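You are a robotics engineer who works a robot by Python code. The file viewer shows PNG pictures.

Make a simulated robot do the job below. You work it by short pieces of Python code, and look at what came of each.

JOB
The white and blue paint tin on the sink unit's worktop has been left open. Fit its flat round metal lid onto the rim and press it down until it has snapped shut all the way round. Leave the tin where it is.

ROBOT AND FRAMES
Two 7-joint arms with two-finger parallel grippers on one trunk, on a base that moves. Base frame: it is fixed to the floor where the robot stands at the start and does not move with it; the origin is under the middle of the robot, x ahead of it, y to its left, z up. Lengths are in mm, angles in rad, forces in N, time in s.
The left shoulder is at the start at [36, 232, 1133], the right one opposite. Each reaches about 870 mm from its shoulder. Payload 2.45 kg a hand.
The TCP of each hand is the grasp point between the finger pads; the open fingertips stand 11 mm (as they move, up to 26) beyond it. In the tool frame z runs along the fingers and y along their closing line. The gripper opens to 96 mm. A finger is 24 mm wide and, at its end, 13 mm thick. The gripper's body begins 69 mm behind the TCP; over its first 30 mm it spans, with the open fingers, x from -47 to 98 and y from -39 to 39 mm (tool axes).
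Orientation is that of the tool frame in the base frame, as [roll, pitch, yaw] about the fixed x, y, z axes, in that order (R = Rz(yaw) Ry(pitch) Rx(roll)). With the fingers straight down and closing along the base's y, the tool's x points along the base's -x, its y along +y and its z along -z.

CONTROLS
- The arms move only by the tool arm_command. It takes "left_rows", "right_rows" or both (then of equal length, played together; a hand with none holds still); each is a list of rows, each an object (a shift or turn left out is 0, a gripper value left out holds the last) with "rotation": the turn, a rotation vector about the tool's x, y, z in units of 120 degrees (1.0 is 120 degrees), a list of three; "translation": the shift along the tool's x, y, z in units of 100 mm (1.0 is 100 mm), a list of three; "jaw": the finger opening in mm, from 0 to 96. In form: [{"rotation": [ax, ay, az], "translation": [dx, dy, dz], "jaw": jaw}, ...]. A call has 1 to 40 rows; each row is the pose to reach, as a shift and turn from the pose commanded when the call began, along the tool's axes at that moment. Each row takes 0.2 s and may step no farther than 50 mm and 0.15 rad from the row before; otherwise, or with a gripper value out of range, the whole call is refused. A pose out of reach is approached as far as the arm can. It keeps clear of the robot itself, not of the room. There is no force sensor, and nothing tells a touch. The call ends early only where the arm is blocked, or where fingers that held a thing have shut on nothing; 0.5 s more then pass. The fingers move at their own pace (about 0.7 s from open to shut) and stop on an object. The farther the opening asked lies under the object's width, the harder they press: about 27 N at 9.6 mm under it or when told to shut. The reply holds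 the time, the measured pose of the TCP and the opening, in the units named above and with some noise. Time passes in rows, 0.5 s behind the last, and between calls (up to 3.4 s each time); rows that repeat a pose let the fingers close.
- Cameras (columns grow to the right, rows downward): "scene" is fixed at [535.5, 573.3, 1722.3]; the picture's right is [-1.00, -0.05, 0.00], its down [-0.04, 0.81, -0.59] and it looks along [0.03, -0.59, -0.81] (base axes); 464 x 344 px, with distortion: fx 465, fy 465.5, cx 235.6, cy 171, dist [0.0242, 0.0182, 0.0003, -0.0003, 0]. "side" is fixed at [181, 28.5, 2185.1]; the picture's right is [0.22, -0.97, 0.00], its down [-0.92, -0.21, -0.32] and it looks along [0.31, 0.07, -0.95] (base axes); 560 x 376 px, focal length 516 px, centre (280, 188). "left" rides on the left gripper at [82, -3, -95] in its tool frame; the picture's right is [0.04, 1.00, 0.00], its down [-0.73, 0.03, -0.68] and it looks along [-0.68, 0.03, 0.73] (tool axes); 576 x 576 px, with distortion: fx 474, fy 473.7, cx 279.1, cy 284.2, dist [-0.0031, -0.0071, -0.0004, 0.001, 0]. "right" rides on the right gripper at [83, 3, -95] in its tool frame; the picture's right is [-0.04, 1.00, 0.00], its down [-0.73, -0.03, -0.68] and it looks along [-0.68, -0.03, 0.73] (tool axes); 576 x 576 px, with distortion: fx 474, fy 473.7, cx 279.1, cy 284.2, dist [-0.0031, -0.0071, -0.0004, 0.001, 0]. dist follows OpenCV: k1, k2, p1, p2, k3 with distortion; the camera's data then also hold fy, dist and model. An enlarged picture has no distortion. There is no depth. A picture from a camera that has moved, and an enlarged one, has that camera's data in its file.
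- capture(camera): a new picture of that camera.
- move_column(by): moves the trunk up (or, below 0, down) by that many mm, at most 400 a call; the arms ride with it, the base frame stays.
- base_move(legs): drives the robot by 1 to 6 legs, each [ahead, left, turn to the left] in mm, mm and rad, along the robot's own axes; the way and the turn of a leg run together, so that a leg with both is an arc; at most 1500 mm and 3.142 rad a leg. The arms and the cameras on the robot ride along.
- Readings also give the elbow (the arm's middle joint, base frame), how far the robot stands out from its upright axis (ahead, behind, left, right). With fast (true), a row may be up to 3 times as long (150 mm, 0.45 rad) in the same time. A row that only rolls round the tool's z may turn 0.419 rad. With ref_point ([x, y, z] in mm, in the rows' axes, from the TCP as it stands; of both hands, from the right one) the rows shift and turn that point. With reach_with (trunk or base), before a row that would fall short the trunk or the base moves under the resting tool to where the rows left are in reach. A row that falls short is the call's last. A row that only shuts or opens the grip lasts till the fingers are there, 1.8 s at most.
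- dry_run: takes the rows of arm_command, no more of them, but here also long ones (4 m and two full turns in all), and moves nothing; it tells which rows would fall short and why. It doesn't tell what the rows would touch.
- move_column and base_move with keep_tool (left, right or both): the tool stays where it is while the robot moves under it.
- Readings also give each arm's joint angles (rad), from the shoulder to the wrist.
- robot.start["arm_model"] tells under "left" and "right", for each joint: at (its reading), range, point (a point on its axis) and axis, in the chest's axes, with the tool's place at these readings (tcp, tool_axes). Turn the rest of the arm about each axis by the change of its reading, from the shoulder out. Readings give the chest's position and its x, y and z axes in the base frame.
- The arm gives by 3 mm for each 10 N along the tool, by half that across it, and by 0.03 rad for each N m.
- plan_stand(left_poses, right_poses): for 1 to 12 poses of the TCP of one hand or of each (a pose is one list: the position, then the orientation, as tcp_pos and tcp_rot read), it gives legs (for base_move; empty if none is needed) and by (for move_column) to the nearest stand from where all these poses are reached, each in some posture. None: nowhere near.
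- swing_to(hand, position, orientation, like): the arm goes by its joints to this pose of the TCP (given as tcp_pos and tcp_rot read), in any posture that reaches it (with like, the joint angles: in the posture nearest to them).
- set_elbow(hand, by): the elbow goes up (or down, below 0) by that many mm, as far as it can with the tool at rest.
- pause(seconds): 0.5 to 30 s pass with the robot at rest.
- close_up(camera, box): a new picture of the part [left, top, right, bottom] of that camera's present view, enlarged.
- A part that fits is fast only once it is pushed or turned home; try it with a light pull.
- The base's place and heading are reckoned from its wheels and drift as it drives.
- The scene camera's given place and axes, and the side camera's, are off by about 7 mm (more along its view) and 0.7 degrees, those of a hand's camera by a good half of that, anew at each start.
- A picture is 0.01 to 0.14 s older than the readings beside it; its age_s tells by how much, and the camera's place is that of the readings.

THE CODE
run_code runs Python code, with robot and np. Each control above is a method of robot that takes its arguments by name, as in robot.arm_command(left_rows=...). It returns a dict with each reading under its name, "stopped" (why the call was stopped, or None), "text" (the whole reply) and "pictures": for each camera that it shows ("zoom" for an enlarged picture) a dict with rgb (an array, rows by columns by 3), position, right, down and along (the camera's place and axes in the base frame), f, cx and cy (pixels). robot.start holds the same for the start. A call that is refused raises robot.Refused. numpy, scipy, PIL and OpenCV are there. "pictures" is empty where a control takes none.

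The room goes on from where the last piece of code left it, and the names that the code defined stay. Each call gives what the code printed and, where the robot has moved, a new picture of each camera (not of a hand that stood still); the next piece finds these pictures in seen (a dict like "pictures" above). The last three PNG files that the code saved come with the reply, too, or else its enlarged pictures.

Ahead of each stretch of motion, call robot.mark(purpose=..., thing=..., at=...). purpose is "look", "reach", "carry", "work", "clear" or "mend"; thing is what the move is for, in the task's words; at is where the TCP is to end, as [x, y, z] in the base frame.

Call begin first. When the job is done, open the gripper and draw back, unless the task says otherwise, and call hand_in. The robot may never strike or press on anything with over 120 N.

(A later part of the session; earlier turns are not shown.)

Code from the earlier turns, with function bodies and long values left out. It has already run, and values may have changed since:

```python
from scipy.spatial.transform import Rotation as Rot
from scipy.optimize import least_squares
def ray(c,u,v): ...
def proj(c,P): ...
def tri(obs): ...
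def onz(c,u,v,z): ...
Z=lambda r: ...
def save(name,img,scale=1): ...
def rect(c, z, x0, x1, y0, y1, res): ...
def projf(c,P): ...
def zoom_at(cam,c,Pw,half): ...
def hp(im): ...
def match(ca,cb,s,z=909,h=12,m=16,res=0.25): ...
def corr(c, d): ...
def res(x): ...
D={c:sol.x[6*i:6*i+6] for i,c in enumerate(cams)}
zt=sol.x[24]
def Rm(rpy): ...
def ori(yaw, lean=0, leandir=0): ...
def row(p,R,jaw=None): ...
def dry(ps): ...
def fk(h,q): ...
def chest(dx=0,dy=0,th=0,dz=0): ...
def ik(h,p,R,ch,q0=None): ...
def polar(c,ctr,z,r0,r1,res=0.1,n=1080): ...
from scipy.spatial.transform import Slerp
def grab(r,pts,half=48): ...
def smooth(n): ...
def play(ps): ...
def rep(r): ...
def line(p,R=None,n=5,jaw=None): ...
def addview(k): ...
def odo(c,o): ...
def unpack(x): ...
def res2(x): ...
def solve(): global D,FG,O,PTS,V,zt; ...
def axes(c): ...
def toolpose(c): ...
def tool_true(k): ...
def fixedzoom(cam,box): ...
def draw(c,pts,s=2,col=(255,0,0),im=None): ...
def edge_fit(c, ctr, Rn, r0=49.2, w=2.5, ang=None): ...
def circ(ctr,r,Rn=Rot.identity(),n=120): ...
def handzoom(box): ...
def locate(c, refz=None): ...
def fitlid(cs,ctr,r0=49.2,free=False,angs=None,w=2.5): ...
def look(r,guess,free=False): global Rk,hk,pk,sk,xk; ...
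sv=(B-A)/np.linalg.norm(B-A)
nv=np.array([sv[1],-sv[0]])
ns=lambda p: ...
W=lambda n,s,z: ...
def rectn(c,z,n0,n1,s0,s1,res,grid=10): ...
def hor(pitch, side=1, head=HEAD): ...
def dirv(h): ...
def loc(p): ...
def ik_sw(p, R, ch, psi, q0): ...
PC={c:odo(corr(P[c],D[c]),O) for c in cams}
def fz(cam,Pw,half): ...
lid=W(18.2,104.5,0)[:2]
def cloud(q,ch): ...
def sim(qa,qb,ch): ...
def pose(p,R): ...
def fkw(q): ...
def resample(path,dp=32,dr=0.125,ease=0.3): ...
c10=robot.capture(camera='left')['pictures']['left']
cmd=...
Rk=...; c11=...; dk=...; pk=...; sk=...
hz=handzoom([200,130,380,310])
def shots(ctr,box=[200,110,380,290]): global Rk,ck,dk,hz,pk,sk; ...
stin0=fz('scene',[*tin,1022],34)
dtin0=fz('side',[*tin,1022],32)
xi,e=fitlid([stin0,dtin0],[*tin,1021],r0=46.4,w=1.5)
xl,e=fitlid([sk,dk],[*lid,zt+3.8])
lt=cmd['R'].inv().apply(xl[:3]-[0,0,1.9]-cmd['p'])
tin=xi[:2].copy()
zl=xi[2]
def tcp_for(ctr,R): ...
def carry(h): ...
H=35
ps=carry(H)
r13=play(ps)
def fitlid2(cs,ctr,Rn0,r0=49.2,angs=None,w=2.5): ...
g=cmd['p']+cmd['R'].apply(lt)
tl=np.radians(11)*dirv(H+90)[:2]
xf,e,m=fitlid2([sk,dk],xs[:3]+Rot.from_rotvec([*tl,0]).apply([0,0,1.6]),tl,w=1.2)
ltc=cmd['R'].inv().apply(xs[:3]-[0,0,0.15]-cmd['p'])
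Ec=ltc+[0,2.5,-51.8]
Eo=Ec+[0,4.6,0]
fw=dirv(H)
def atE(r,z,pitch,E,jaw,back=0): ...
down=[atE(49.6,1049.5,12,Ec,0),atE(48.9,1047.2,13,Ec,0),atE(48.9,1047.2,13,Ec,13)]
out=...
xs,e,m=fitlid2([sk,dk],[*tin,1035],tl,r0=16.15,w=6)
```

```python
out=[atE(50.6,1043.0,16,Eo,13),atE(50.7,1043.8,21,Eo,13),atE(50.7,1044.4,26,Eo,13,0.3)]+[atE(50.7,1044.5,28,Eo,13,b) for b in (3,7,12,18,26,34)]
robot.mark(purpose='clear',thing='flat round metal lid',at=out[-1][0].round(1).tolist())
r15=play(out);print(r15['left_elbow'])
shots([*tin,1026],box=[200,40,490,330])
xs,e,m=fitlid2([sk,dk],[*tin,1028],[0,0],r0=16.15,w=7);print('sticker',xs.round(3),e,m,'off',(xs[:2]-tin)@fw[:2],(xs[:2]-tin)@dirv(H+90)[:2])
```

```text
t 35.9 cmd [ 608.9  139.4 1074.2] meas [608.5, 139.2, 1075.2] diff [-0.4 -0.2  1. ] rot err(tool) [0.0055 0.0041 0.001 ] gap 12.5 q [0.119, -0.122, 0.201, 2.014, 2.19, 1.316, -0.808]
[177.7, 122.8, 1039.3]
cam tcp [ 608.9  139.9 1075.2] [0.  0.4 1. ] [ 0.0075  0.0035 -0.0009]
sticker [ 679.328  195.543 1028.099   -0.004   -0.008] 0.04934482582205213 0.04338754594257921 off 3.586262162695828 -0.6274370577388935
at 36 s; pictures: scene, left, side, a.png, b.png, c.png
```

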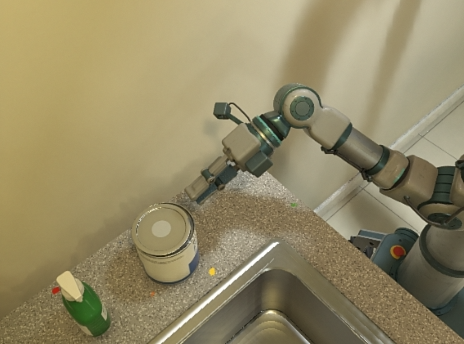

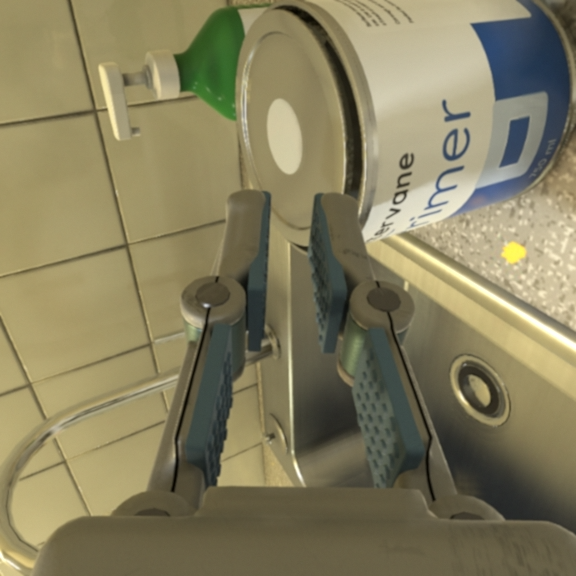

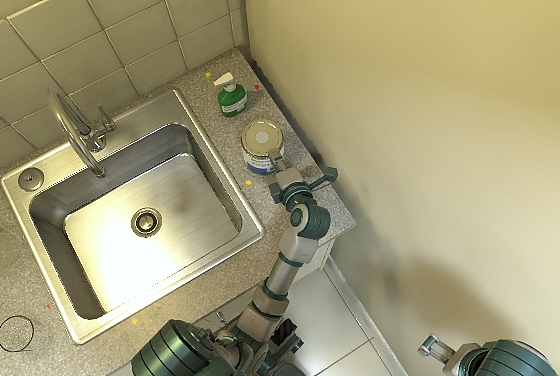

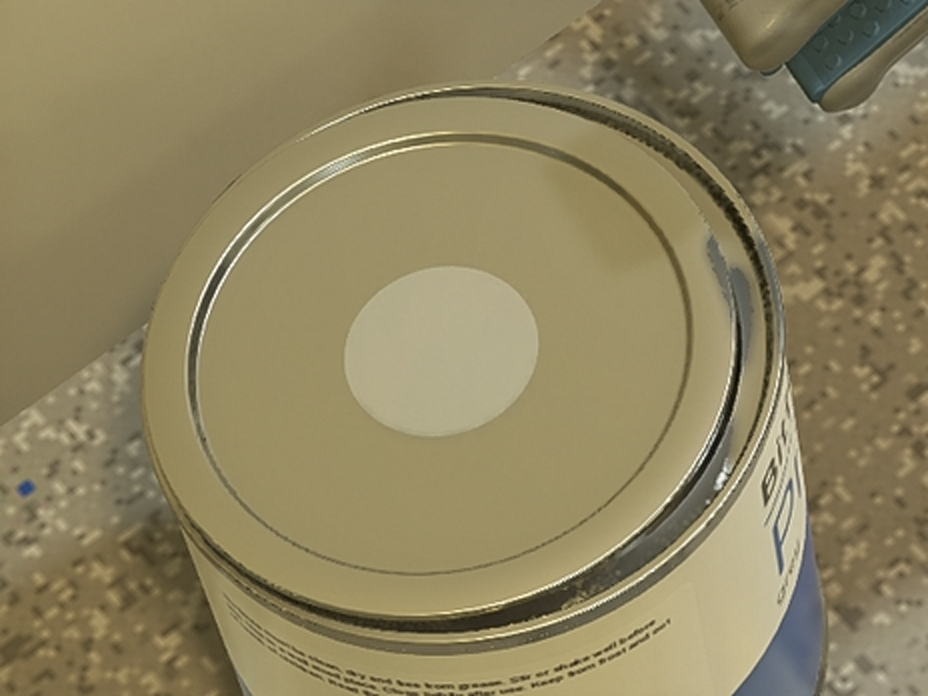

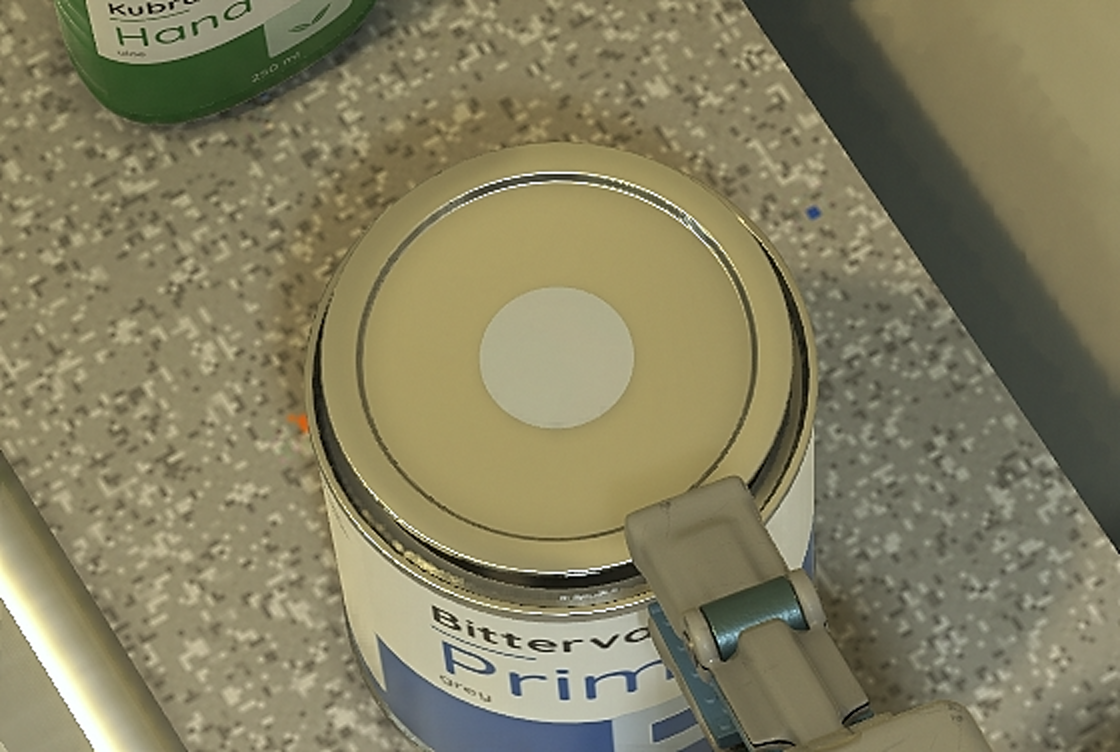

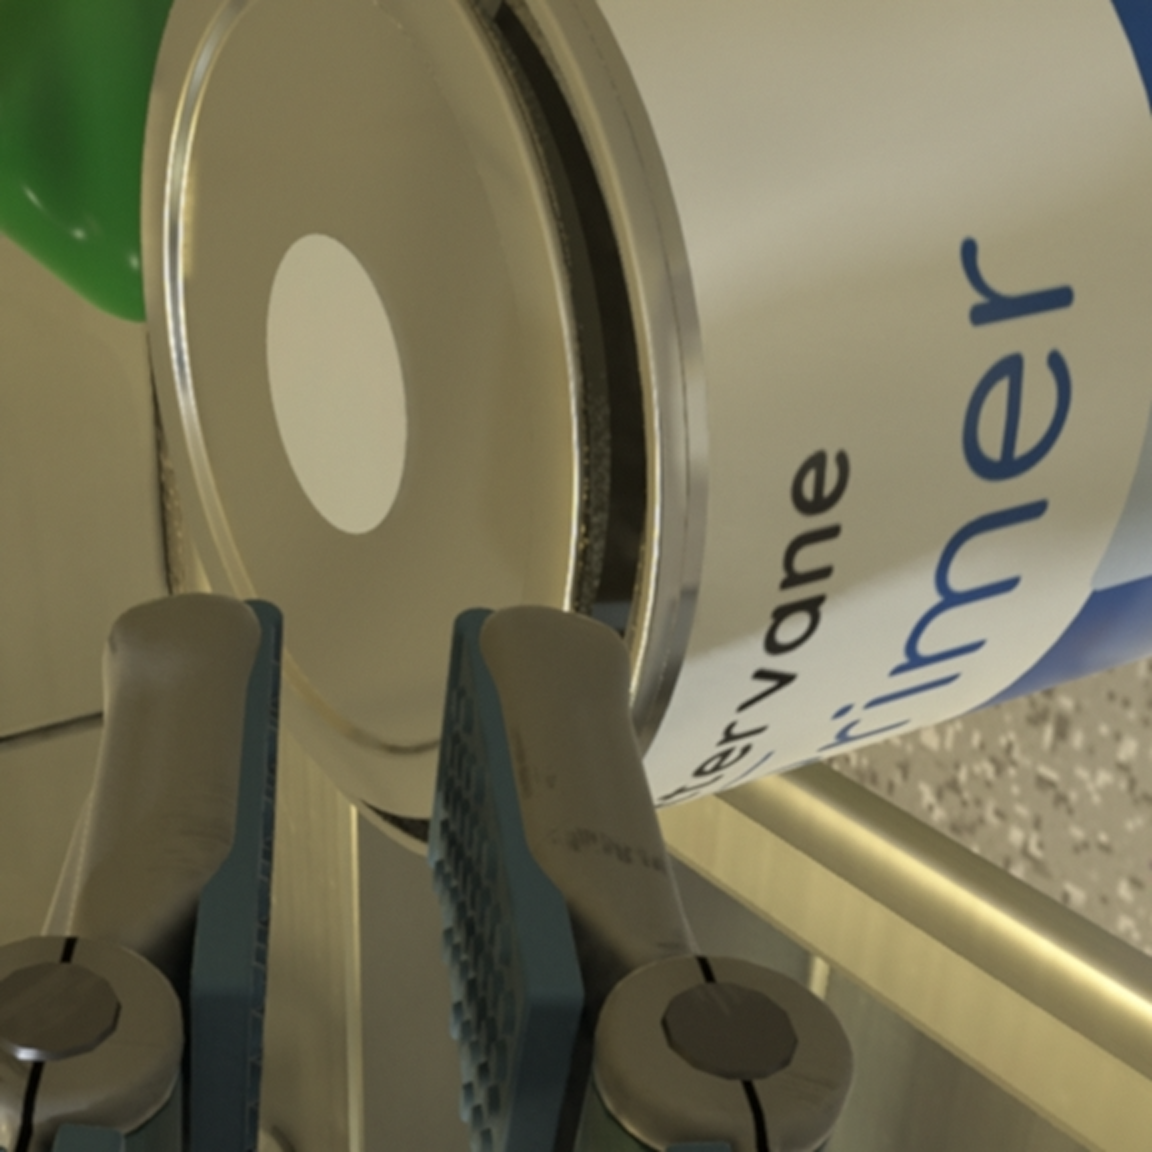

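```python
xf,e,m=fitlid2([sk,dk],xs[:3]+[0,0,1.6],[0,0],w=1.2);print('flange',xf.round(3),e,m)
offd=xs[:2]-tin;OH=np.degrees(np.arctan2(offd[1],offd[0]));u=dirv(OH);print(OH,np.linalg.norm(offd))
T0=np.array([*tin,0.])
def turnpath(yaw,far):
    p0=cmd['p'];R0=cmd['R'];R1=ori(yaw);sl=Slerp([0,1],Rot.concatenate([R0,R1]));pe=T0+far*u
    out=[]
    for f,z,fr in [(0.08,1084,0.15),(0.25,1090,0.38),(0.5,1090,0.62),(0.75,1086,0.83),(0.95,1075,0.97),(1.0,1062,1),(1,1054,1)]:
        out.append((np.array([*(p0+(pe-p0)*f)[:2],z]),sl(fr)))
    return resample(out,dp=22,dr=0.12,ease=0.4)
for yaw in (OH,OH+90):
    ps=turnpath(yaw,73)
    for rr,zz in ((42,1022),(70,1000)):
        ext=[(T0+[0,0,1065],ori(yaw)),(T0+[0,0,zz],ori(yaw))]+[(T0+rr*dirv(OH+a)+[0,0,zz],ori(yaw)) for a in (0,90,180,270)]
        print(round(yaw),len(ps),rr,dry(ps+ext))
```

```text
flange [ 679.134  195.586 1029.424   -0.011   -0.011] 0.14039677908520076 0.09519861012016406
25.076216506601998 3.6407353049909847
25 21 42 left hand would fall short: row 22, 26 (row 22: joint 6, 7 at its end (1 is at the shoulder); short by 16.0 mm and 0.0 rad; another posture of the arm reaches the last pose; with reach_with the robot looks for a place from which the rows are in reach)
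25 21 70 left hand would fall short: row 22, 25 (row 22: joint 6, 7 at its end (1 is at the shoulder); short by 16.0 mm and 0.0 rad; another posture of the arm reaches the last pose; with reach_with the robot looks for a place from which the rows are in reach)
115 13 42 every row is in reach
115 13 70 every row is in reach
at 36 s; pictures: scene, side
```

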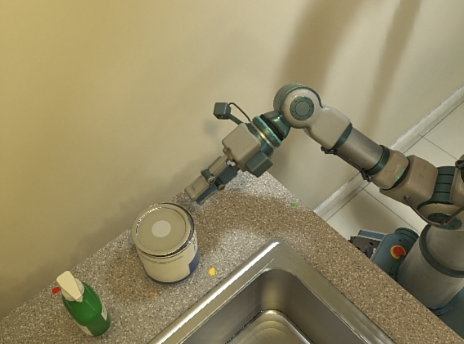

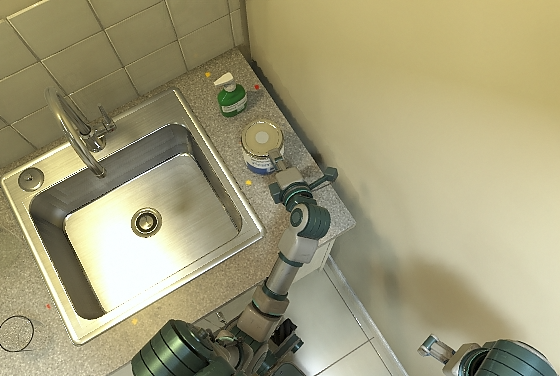

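```python
ims=[]
for c in (corr(c10,D['left']),corr(c11,D['left']),PC['side']):
    im=None
    for s_,col in ((-25,(255,0,0)),(-50,(0,255,0)),(-75,(0,0,255))):
        im=draw(c,[W(620,s_,z) for z in range(800,1400,25)],s=2,col=col,im=im)
    ims.append(im)
print(ns(onz(PC['side'],237,47,zt)))
save('a.png',ims[0][400:1000,250:600],2);save('b.png',ims[1][250:500,0:600],2);save('c.png',ims[2][0:200,400:600],3)
```

```text
[615.3633848   -3.59471206]
at 36 s; pictures: a.png, b.png, c.png
```

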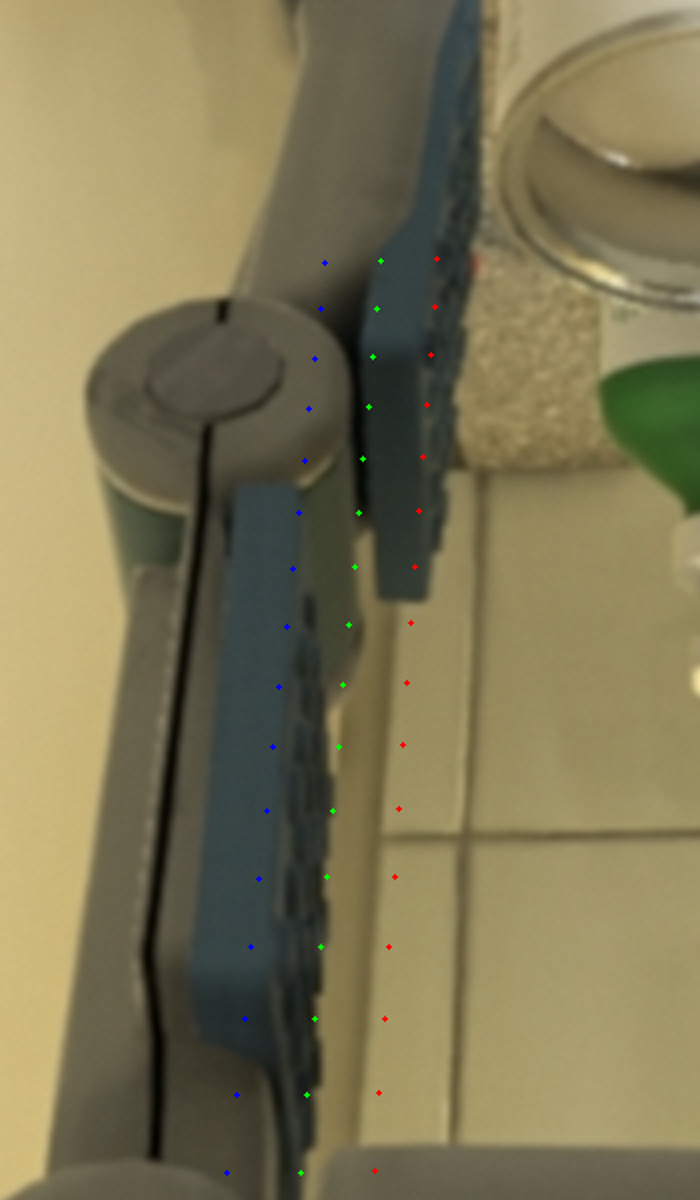

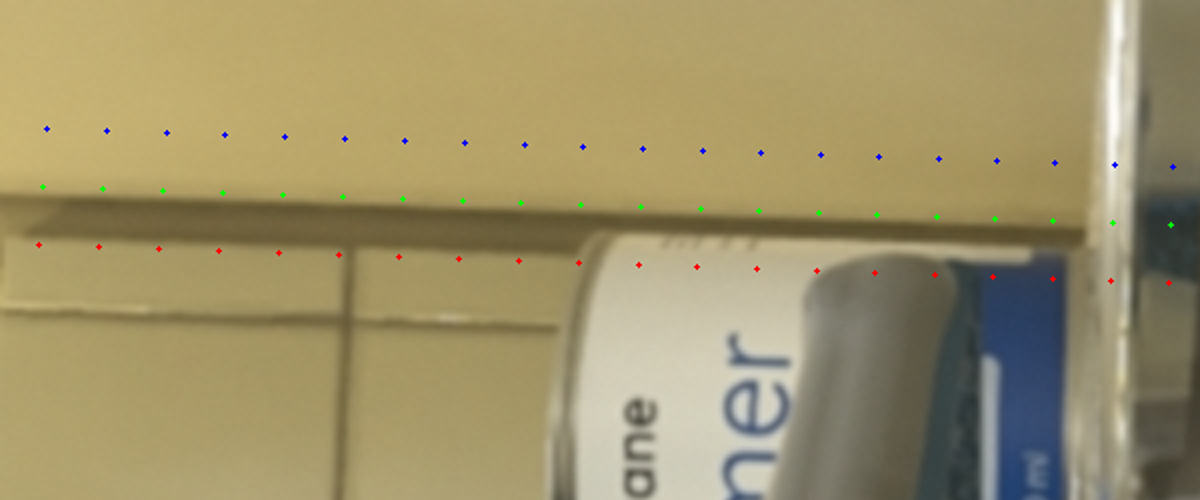

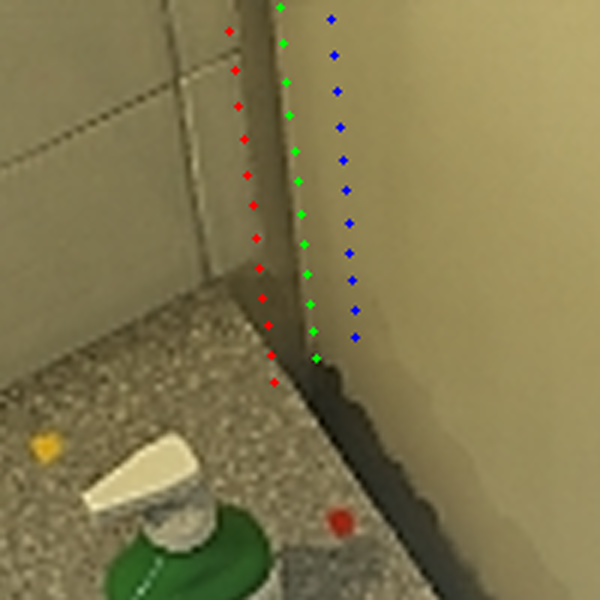

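```python
OH=28;u=dirv(OH);PY=OH+90
ps=turnpath(PY,77);ps=[(p+[0,0,1.5*(i+1)/len(ps)],R,0 if i>3 else 13) for i,(p,R) in enumerate(ps)]
for p,R,j in ps:
    Q=p+R.apply([[sx*13,sy*20,27] for sx in (1,-1) for sy in (1,-1)]);print(round((p-T0)@u),round(Q[:,2].min()),end=' | ')
t=dry(ps+[(T0+63*u+[0,0,1055],ori(PY)),(T0+66*u+[0,0,1068],ori(PY)),(T0+[0,0,1068],ori(PY)),(T0+[0,0,1025],ori(PY))]);print(t)
assert t.startswith('every')
robot.mark(purpose='reach',thing='flat round metal lid',at=ps[-1][0].round(1).tolist())
r16=play(ps);print(r16['left_elbow'])
shots([*(tin+15*u[:2]),1026],box=[240,80,560,400])
```

```text
-80 1048 | -74 1051 | -65 1054 | -54 1056 | -41 1057 | -24 1057 | -6 1058 | 14 1058 | 33 1057 | 51 1055 | 67 1050 | 76 1040 | 77 1028 | every row is in reach
t 39.6 cmd [ 744.   230.1 1055.5] meas [742.2, 231.9, 1054.9] diff [-1.8  1.8 -0.6] rot err(tool) [ 0.0006 -0.     -0.0001] gap 0.1 q [1.084, 0.209, 1.061, 0.983, 2.318, 1.744, -1.529]
[445.2, 116.6, 1229.6]
cam tcp [ 743.2  231.  1058.1] [-0.8  0.9  2.6] [ 0.0021  0.0001 -0.0003]
at 40 s; pictures: scene, left, side, a.png, b.png, c.png
```

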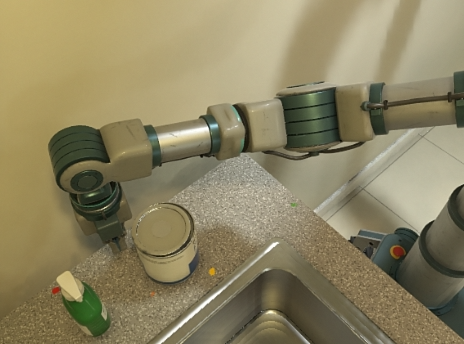

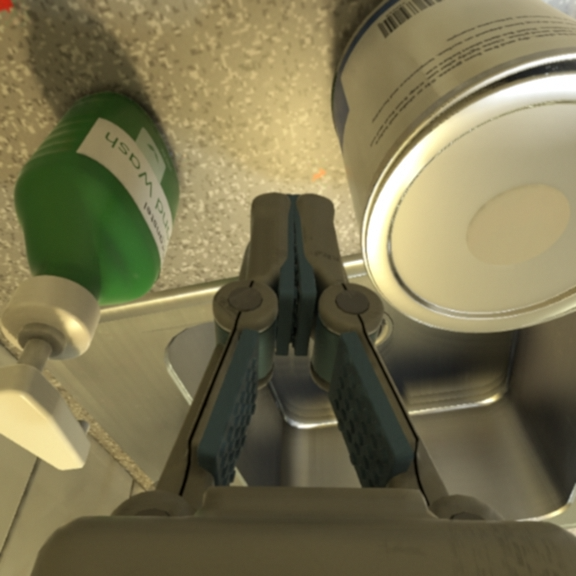

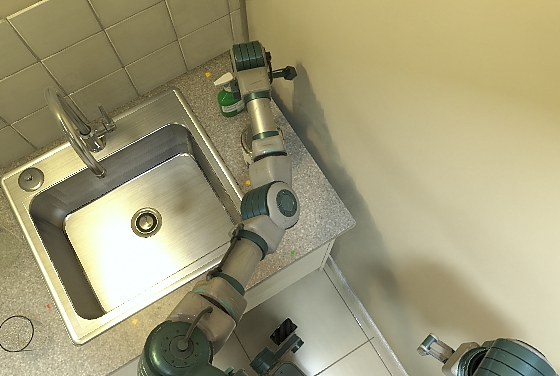

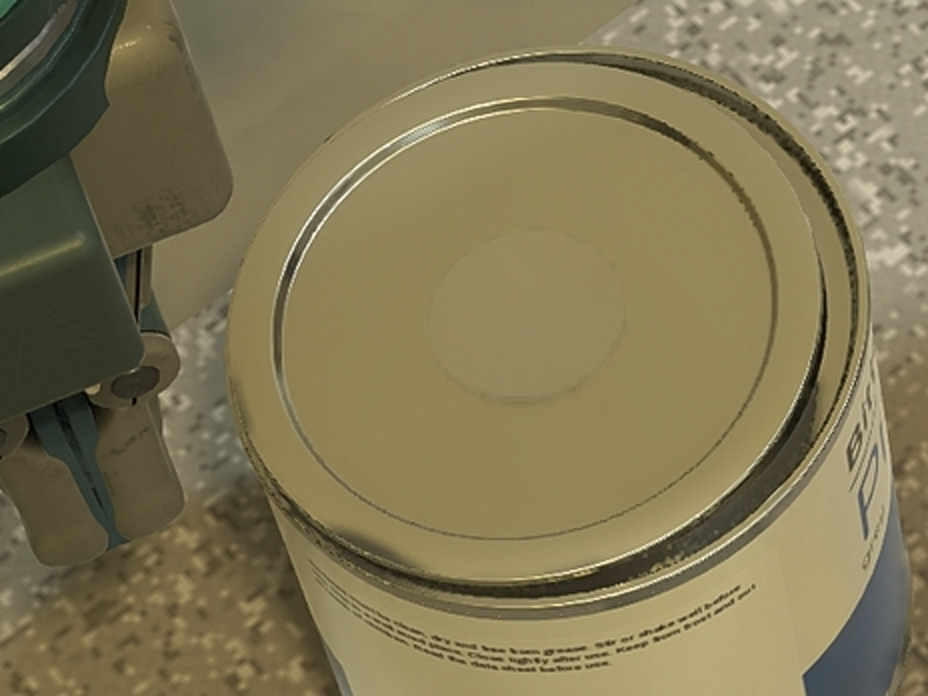

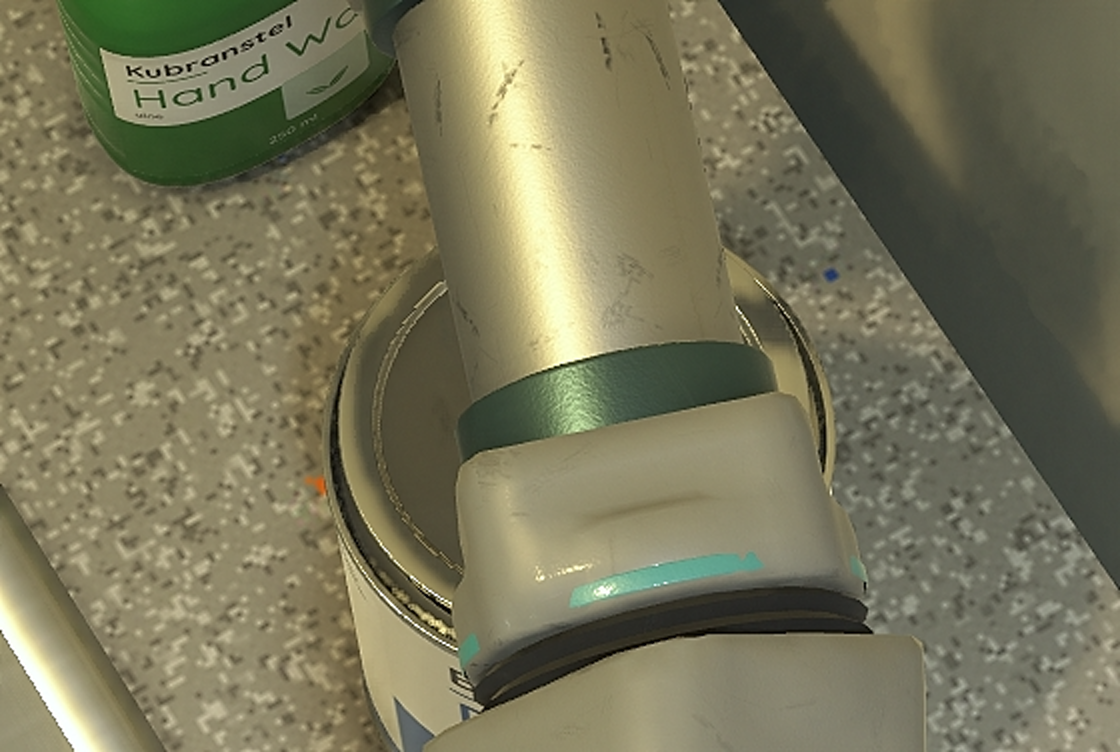

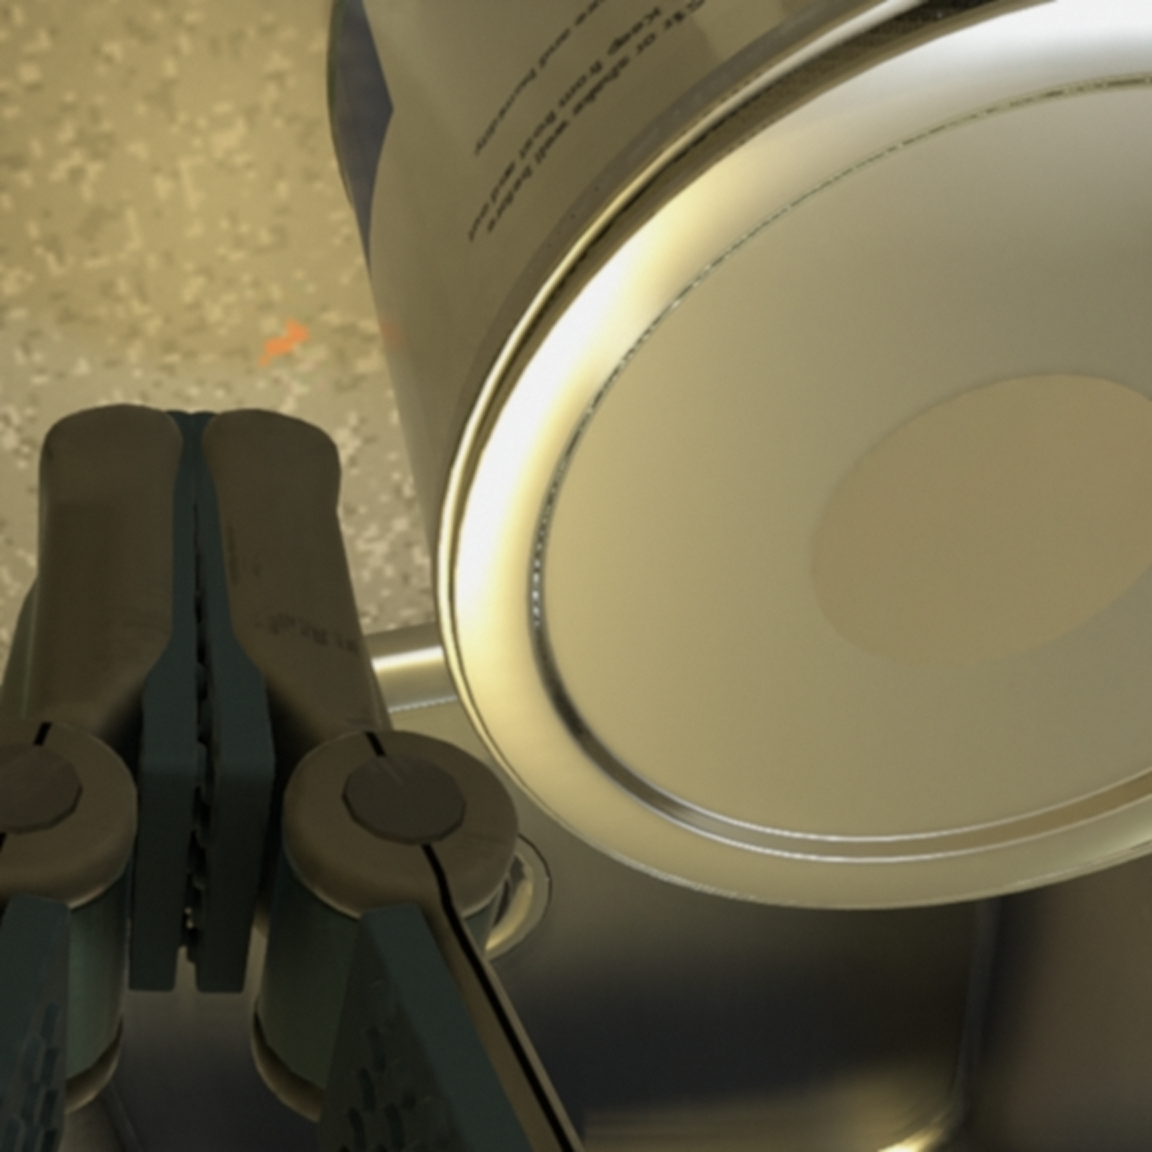

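```python
hk=handzoom([296,60,576,340])
def fitflat(cs,ctr,r0,angs,w,zfix=None):
    x=np.array(ctr,float)
    for it in range(4):
        E=[edge_fit(c,x,Rot.identity(),r0,w if it==0 else 0.7,angs[i]) for i,c in enumerate(cs)]
        RY=[ray(c,*uv) for c,e in zip(cs,E) for uv in e];Pp=np.array([p for p,d in RY]);Dd=np.array([d for p,d in RY])
        def f(y):
            z=y[2] if zfix is None else zfix
            Q=Pp+Dd*((z-Pp[:,2])/Dd[:,2])[:,None];return np.r_[np.linalg.norm(Q[:,:2]-y[:2],axis=1)-r0,y[2]-z]
        s=least_squares(f,x,loss='cauchy',f_scale=0.15);x=s.x
    return x,np.median(np.abs(s.fun))
pts=np.array([(1050,3),(900,45),(750,130),(620,255),(520,385),(470,490),(455,590),(470,690),(520,775),(600,842),(720,888),(850,902),(1000,886),(1140,842)])/2
def fitpts(c,pts,r0,x0):
    RY=[ray(c,*uv) for uv in pts];Pp=np.array([p for p,d in RY]);Dd=np.array([d for p,d in RY])
    f=lambda y:np.linalg.norm((Pp+Dd*((y[2]-Pp[:,2])/Dd[:,2])[:,None])[:,:2]-y[:2],axis=1)-r0
    s=least_squares(f,x0);return s.x,s.fun.round(2)
xh,e=fitpts(hz,pts,49.2,xf[:3]);print(xh,e,Rk.inv().apply(xh-pk))
xst,e=fitflat([hk],xh-[0,0,1.5],16.2,[np.arange(0,360,4)],1.5);print('sticker',xst,e,Rk.inv().apply(xst-pk))
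im=draw(hz,circ(xh,49.2));tips=[pk+Rk.apply([sx*11.25,sy*(1.2),26-1.37]) for sx in (1,) for sy in (1,-1)]+[pk+Rk.apply([sx*12.6,13,z]) for sx in (1,-1) for z in (21,26)]
save('a.png',draw(hz,tips,col=(255,255,0),im=im))
sh=np.array([679.3,195.55,1029.6])-xh
save('b.png',draw(sk,[pk+sh+Rk.apply([-11.25,sy*1.2,26-1.37]) for sy in (1,-1)]+list(circ([679.3,195.55,1029.6],49.2))))
```

```text
[ 677.39205223  195.74450858 1030.35502349] [-0.29  0.49  0.44 -0.56 -0.38  0.07  0.06  0.16  0.02  0.03 -0.03  0.05
  0.13 -0.21] [ 0.21117048 74.72273764 27.5694014 ]
sticker [ 677.70821185  195.86572    1029.28196797] 0.046280338539745 [ 0.25253686 74.38896788 28.64317225]
at 40 s; pictures: a.png, b.png
```

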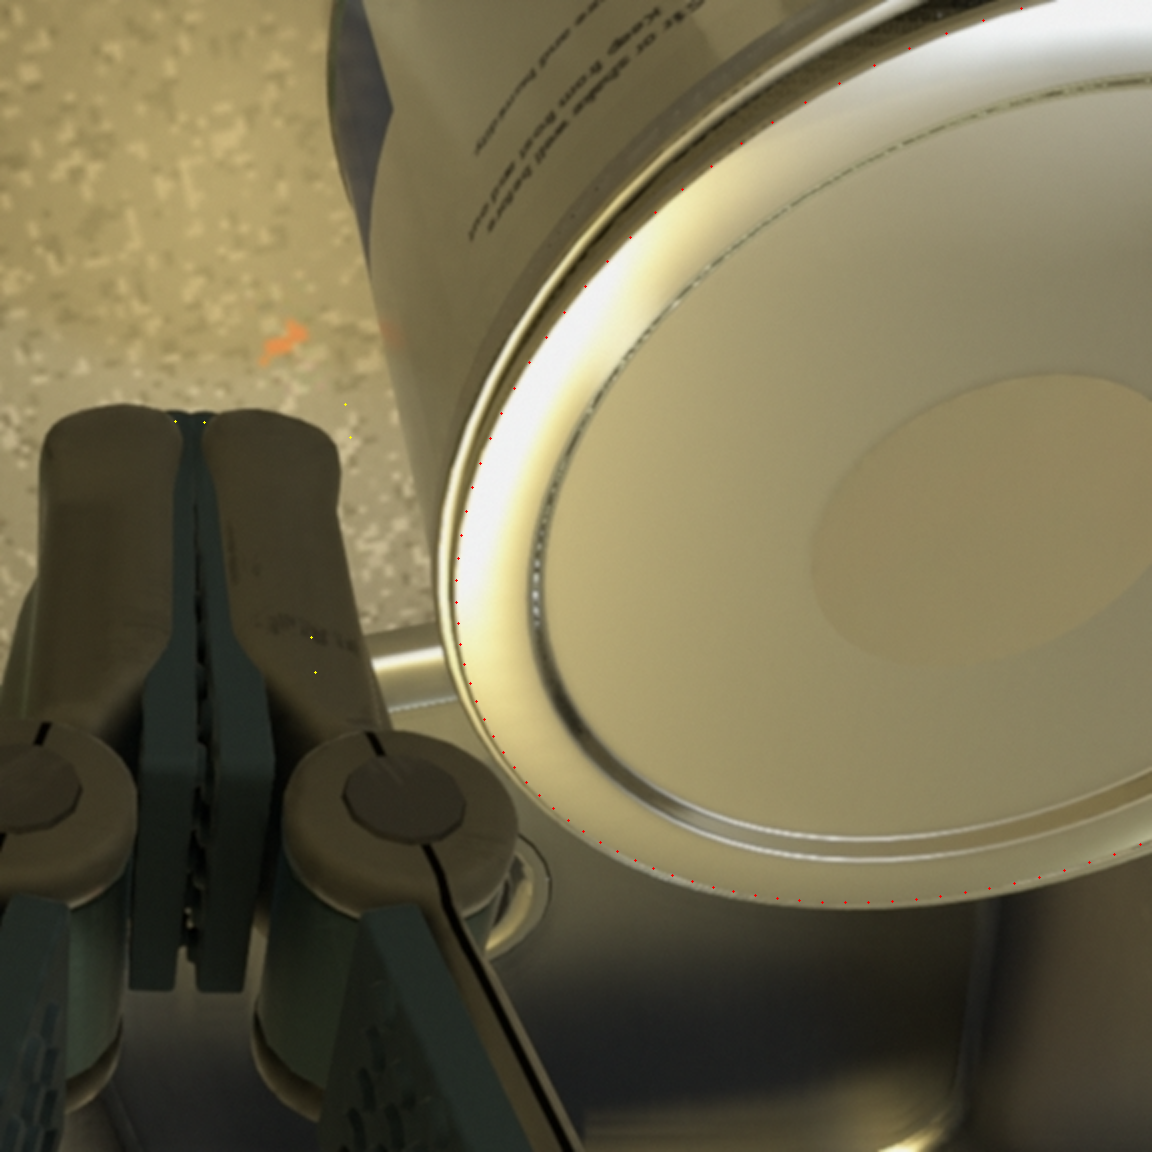

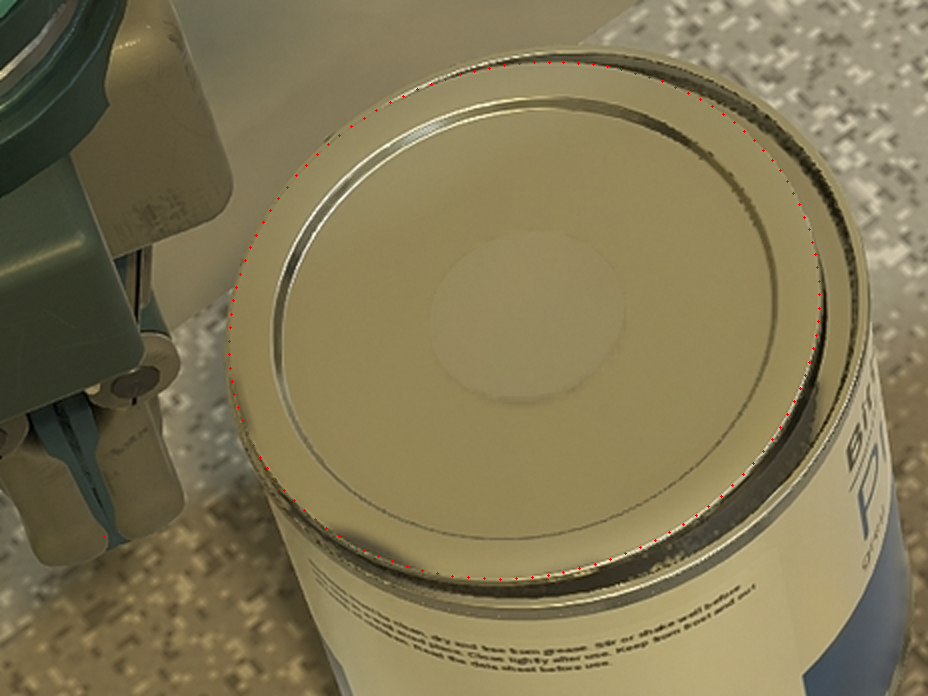

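```python
p0=cmd['p'].copy();R=cmd['R'];dz=np.array([0,0,-2.9])
robot.mark(purpose='work',thing='flat round metal lid',at=(p0-13.3*u+dz).round(1).tolist())
r17=play([(p0-2*u+dz*0.8,R),(p0-6*u+dz,R),(p0-9.5*u+dz,R),(p0-11.8*u+dz,R),(p0-13.3*u+dz,R)])
shots([*(tin+15*u[:2]),1026],box=[240,80,560,400])
def lidscene(g,z,angs=np.arange(0,360,3)):
    x,e=fitflat([sk],[*g[:2],z],49.2,[angs],1.6,zfix=z);return x,e
xst,e=fitflat([hz],xst-3*u,16.2,[np.arange(0,360,4)],4);print('sticker',xst,e,Rk.inv().apply(xst-pk))
xq,e=fitflat([sk],[*tin,1028.05],16.2,[np.arange(0,360,4)],4,zfix=1028.05);print('scene sticker',xq,e,xq[:2]-tin)
save('b.png',polar(sk,tin,1029.6,34,60))
```

```text
t 40.9 cmd [ 732.3  223.9 1052.6] meas [731.3, 226.4, 1053.5] diff [-1.   2.5  0.9] rot err(tool) [ 0.0026 -0.     -0.0001] gap 0.1 q [1.056, 0.168, 1.065, 1.066, 2.318, 1.765, -1.553]
cam tcp [ 732.   227.  1053.7] [-0.3  3.1  1.1] [ 0.0035  0.0008 -0.0036]
sticker [ 677.99249405  196.04470163 1027.71711222] 0.05215534796608523 [ 1.71433282 62.32802197 25.79162188]
scene sticker [ 678.89246522  195.36050102 1028.05      ] 0.1796548079323088 [2.86248755 1.36096621]
at 41 s; pictures: scene, left, side, a.png, c.png, b.png
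```

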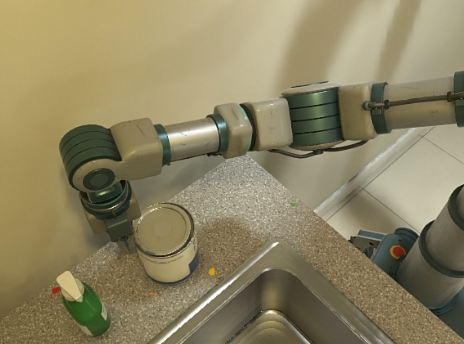

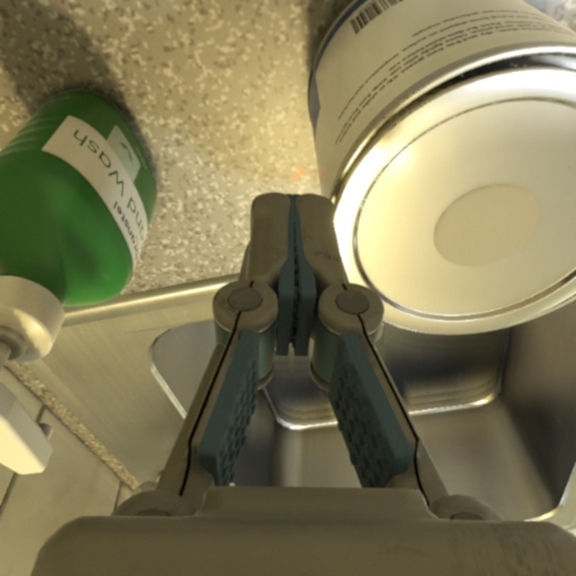

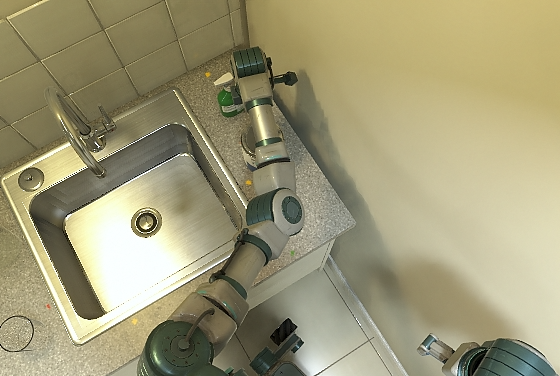

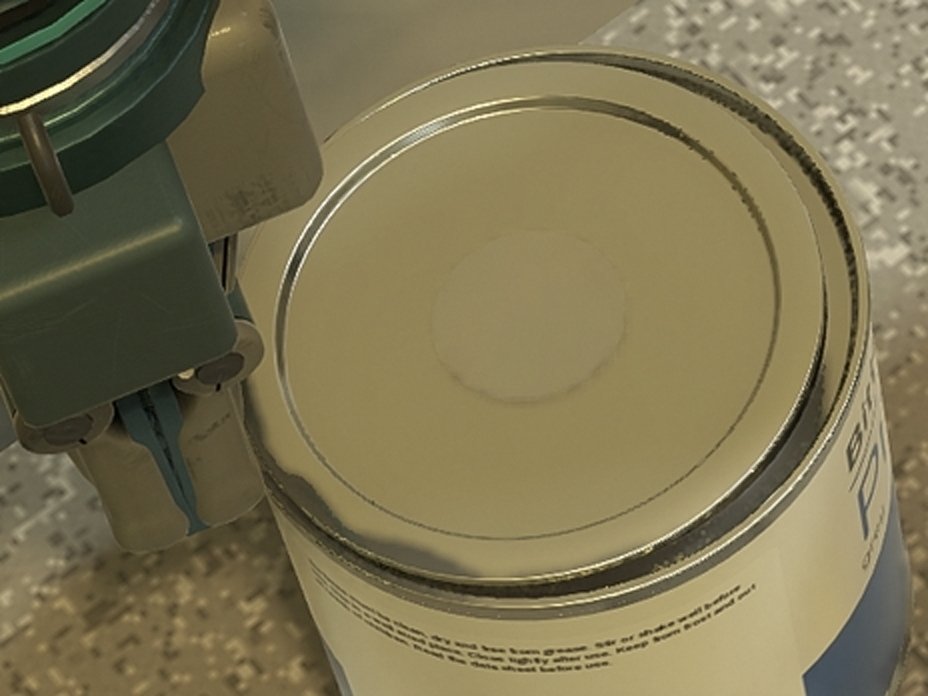

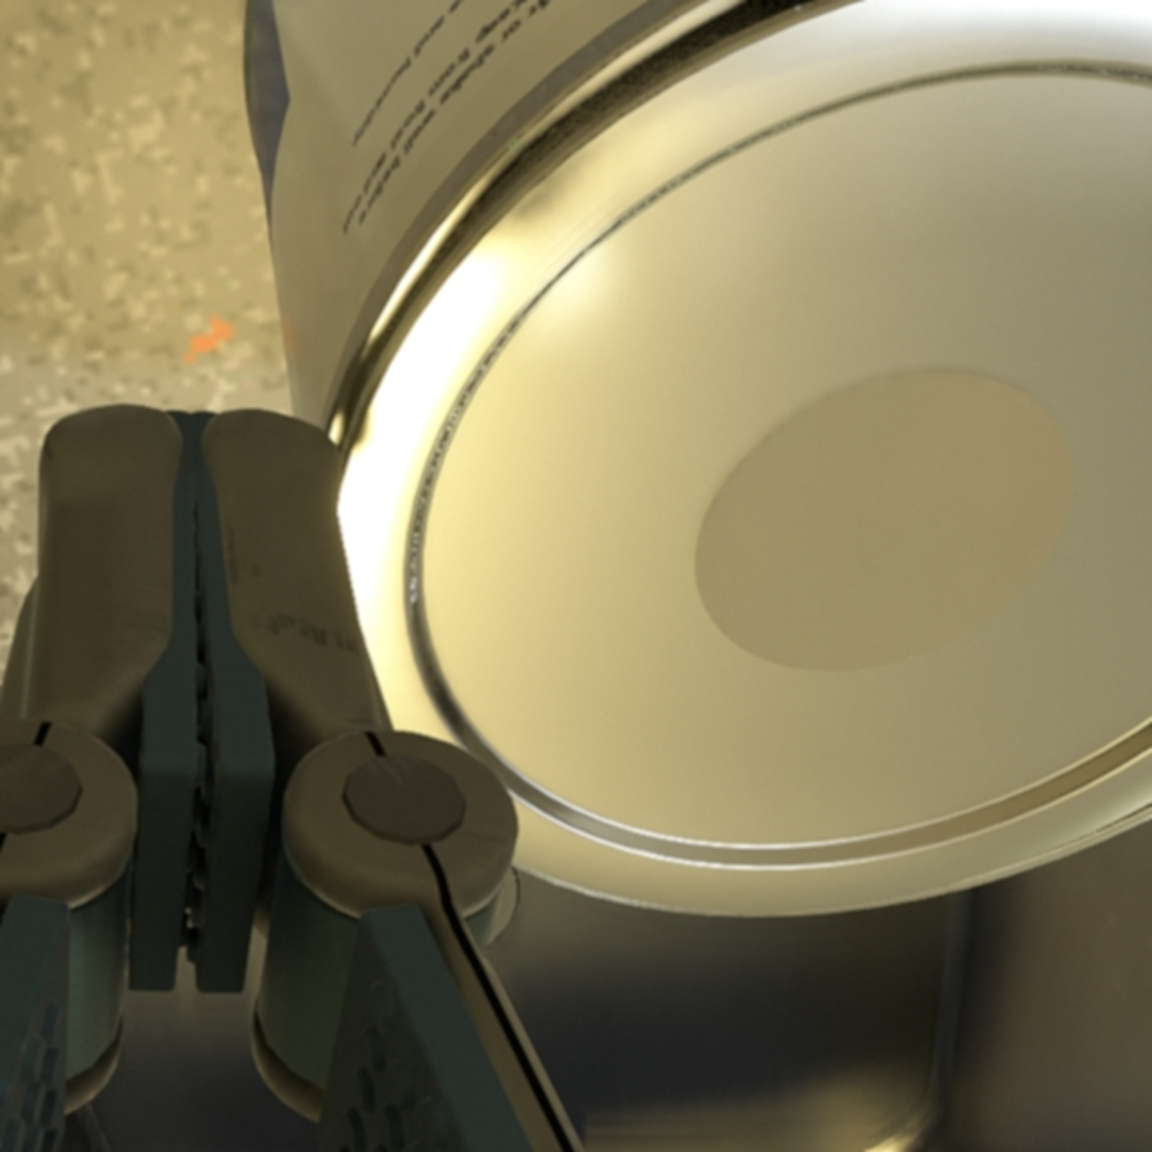

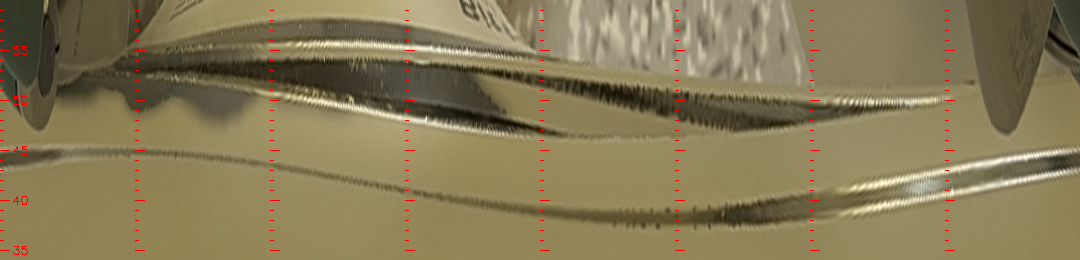

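```python
p0=cmd['p'].copy();R=cmd['R'];dz=np.array([0,0,0.6])
robot.mark(purpose='work',thing='flat round metal lid',at=(p0-3.1*u+dz).round(1).tolist())
r18=play([(p0-1.6*u+dz,R),(p0-3.1*u+dz,R)])
shots([*(tin+15*u[:2]),1026],box=[240,60,576,396])
xst,e=fitflat([hz],xst-3*u,16.2,[np.arange(0,360,4)],4);print('sticker',xst,e,Rk.inv().apply(xst-pk))
xq,e=fitflat([sk],[*tin,1028.05],16.2,[np.arange(0,360,4)],4,zfix=1028.05);print('scene sticker',xq,e,xq[:2]-tin)
save('b.png',np.vstack([polar(sk,tin,1029.6,34,60),polar(sk,tin,1026,34,60),polar(stin0,tin,1026,34,60)]))
```

```text
t 41.7 cmd [ 729.5  222.4 1053.2] meas [729.2, 223.8, 1053.7] diff [-0.3  1.4  0.5] rot err(tool) [ 0.0006 -0.     -0.0001] gap 0.1 q [1.052, 0.159, 1.063, 1.084, 2.314, 1.773, -1.559]
cam tcp [ 729.   226.  1056.1] [-0.5  3.5  2.9] [ 0.0019 -0.0016 -0.0016]
sticker [ 676.00051867  195.8398543  1029.08921605] 0.05025446314413884 [ 1.68396572 61.02161552 26.92112224]
scene sticker [ 677.48841384  194.330481   1028.05      ] 0.1371938029769666 [1.45843618 0.33094618]
at 42 s; pictures: scene, side, a.png, c.png, b.png
```

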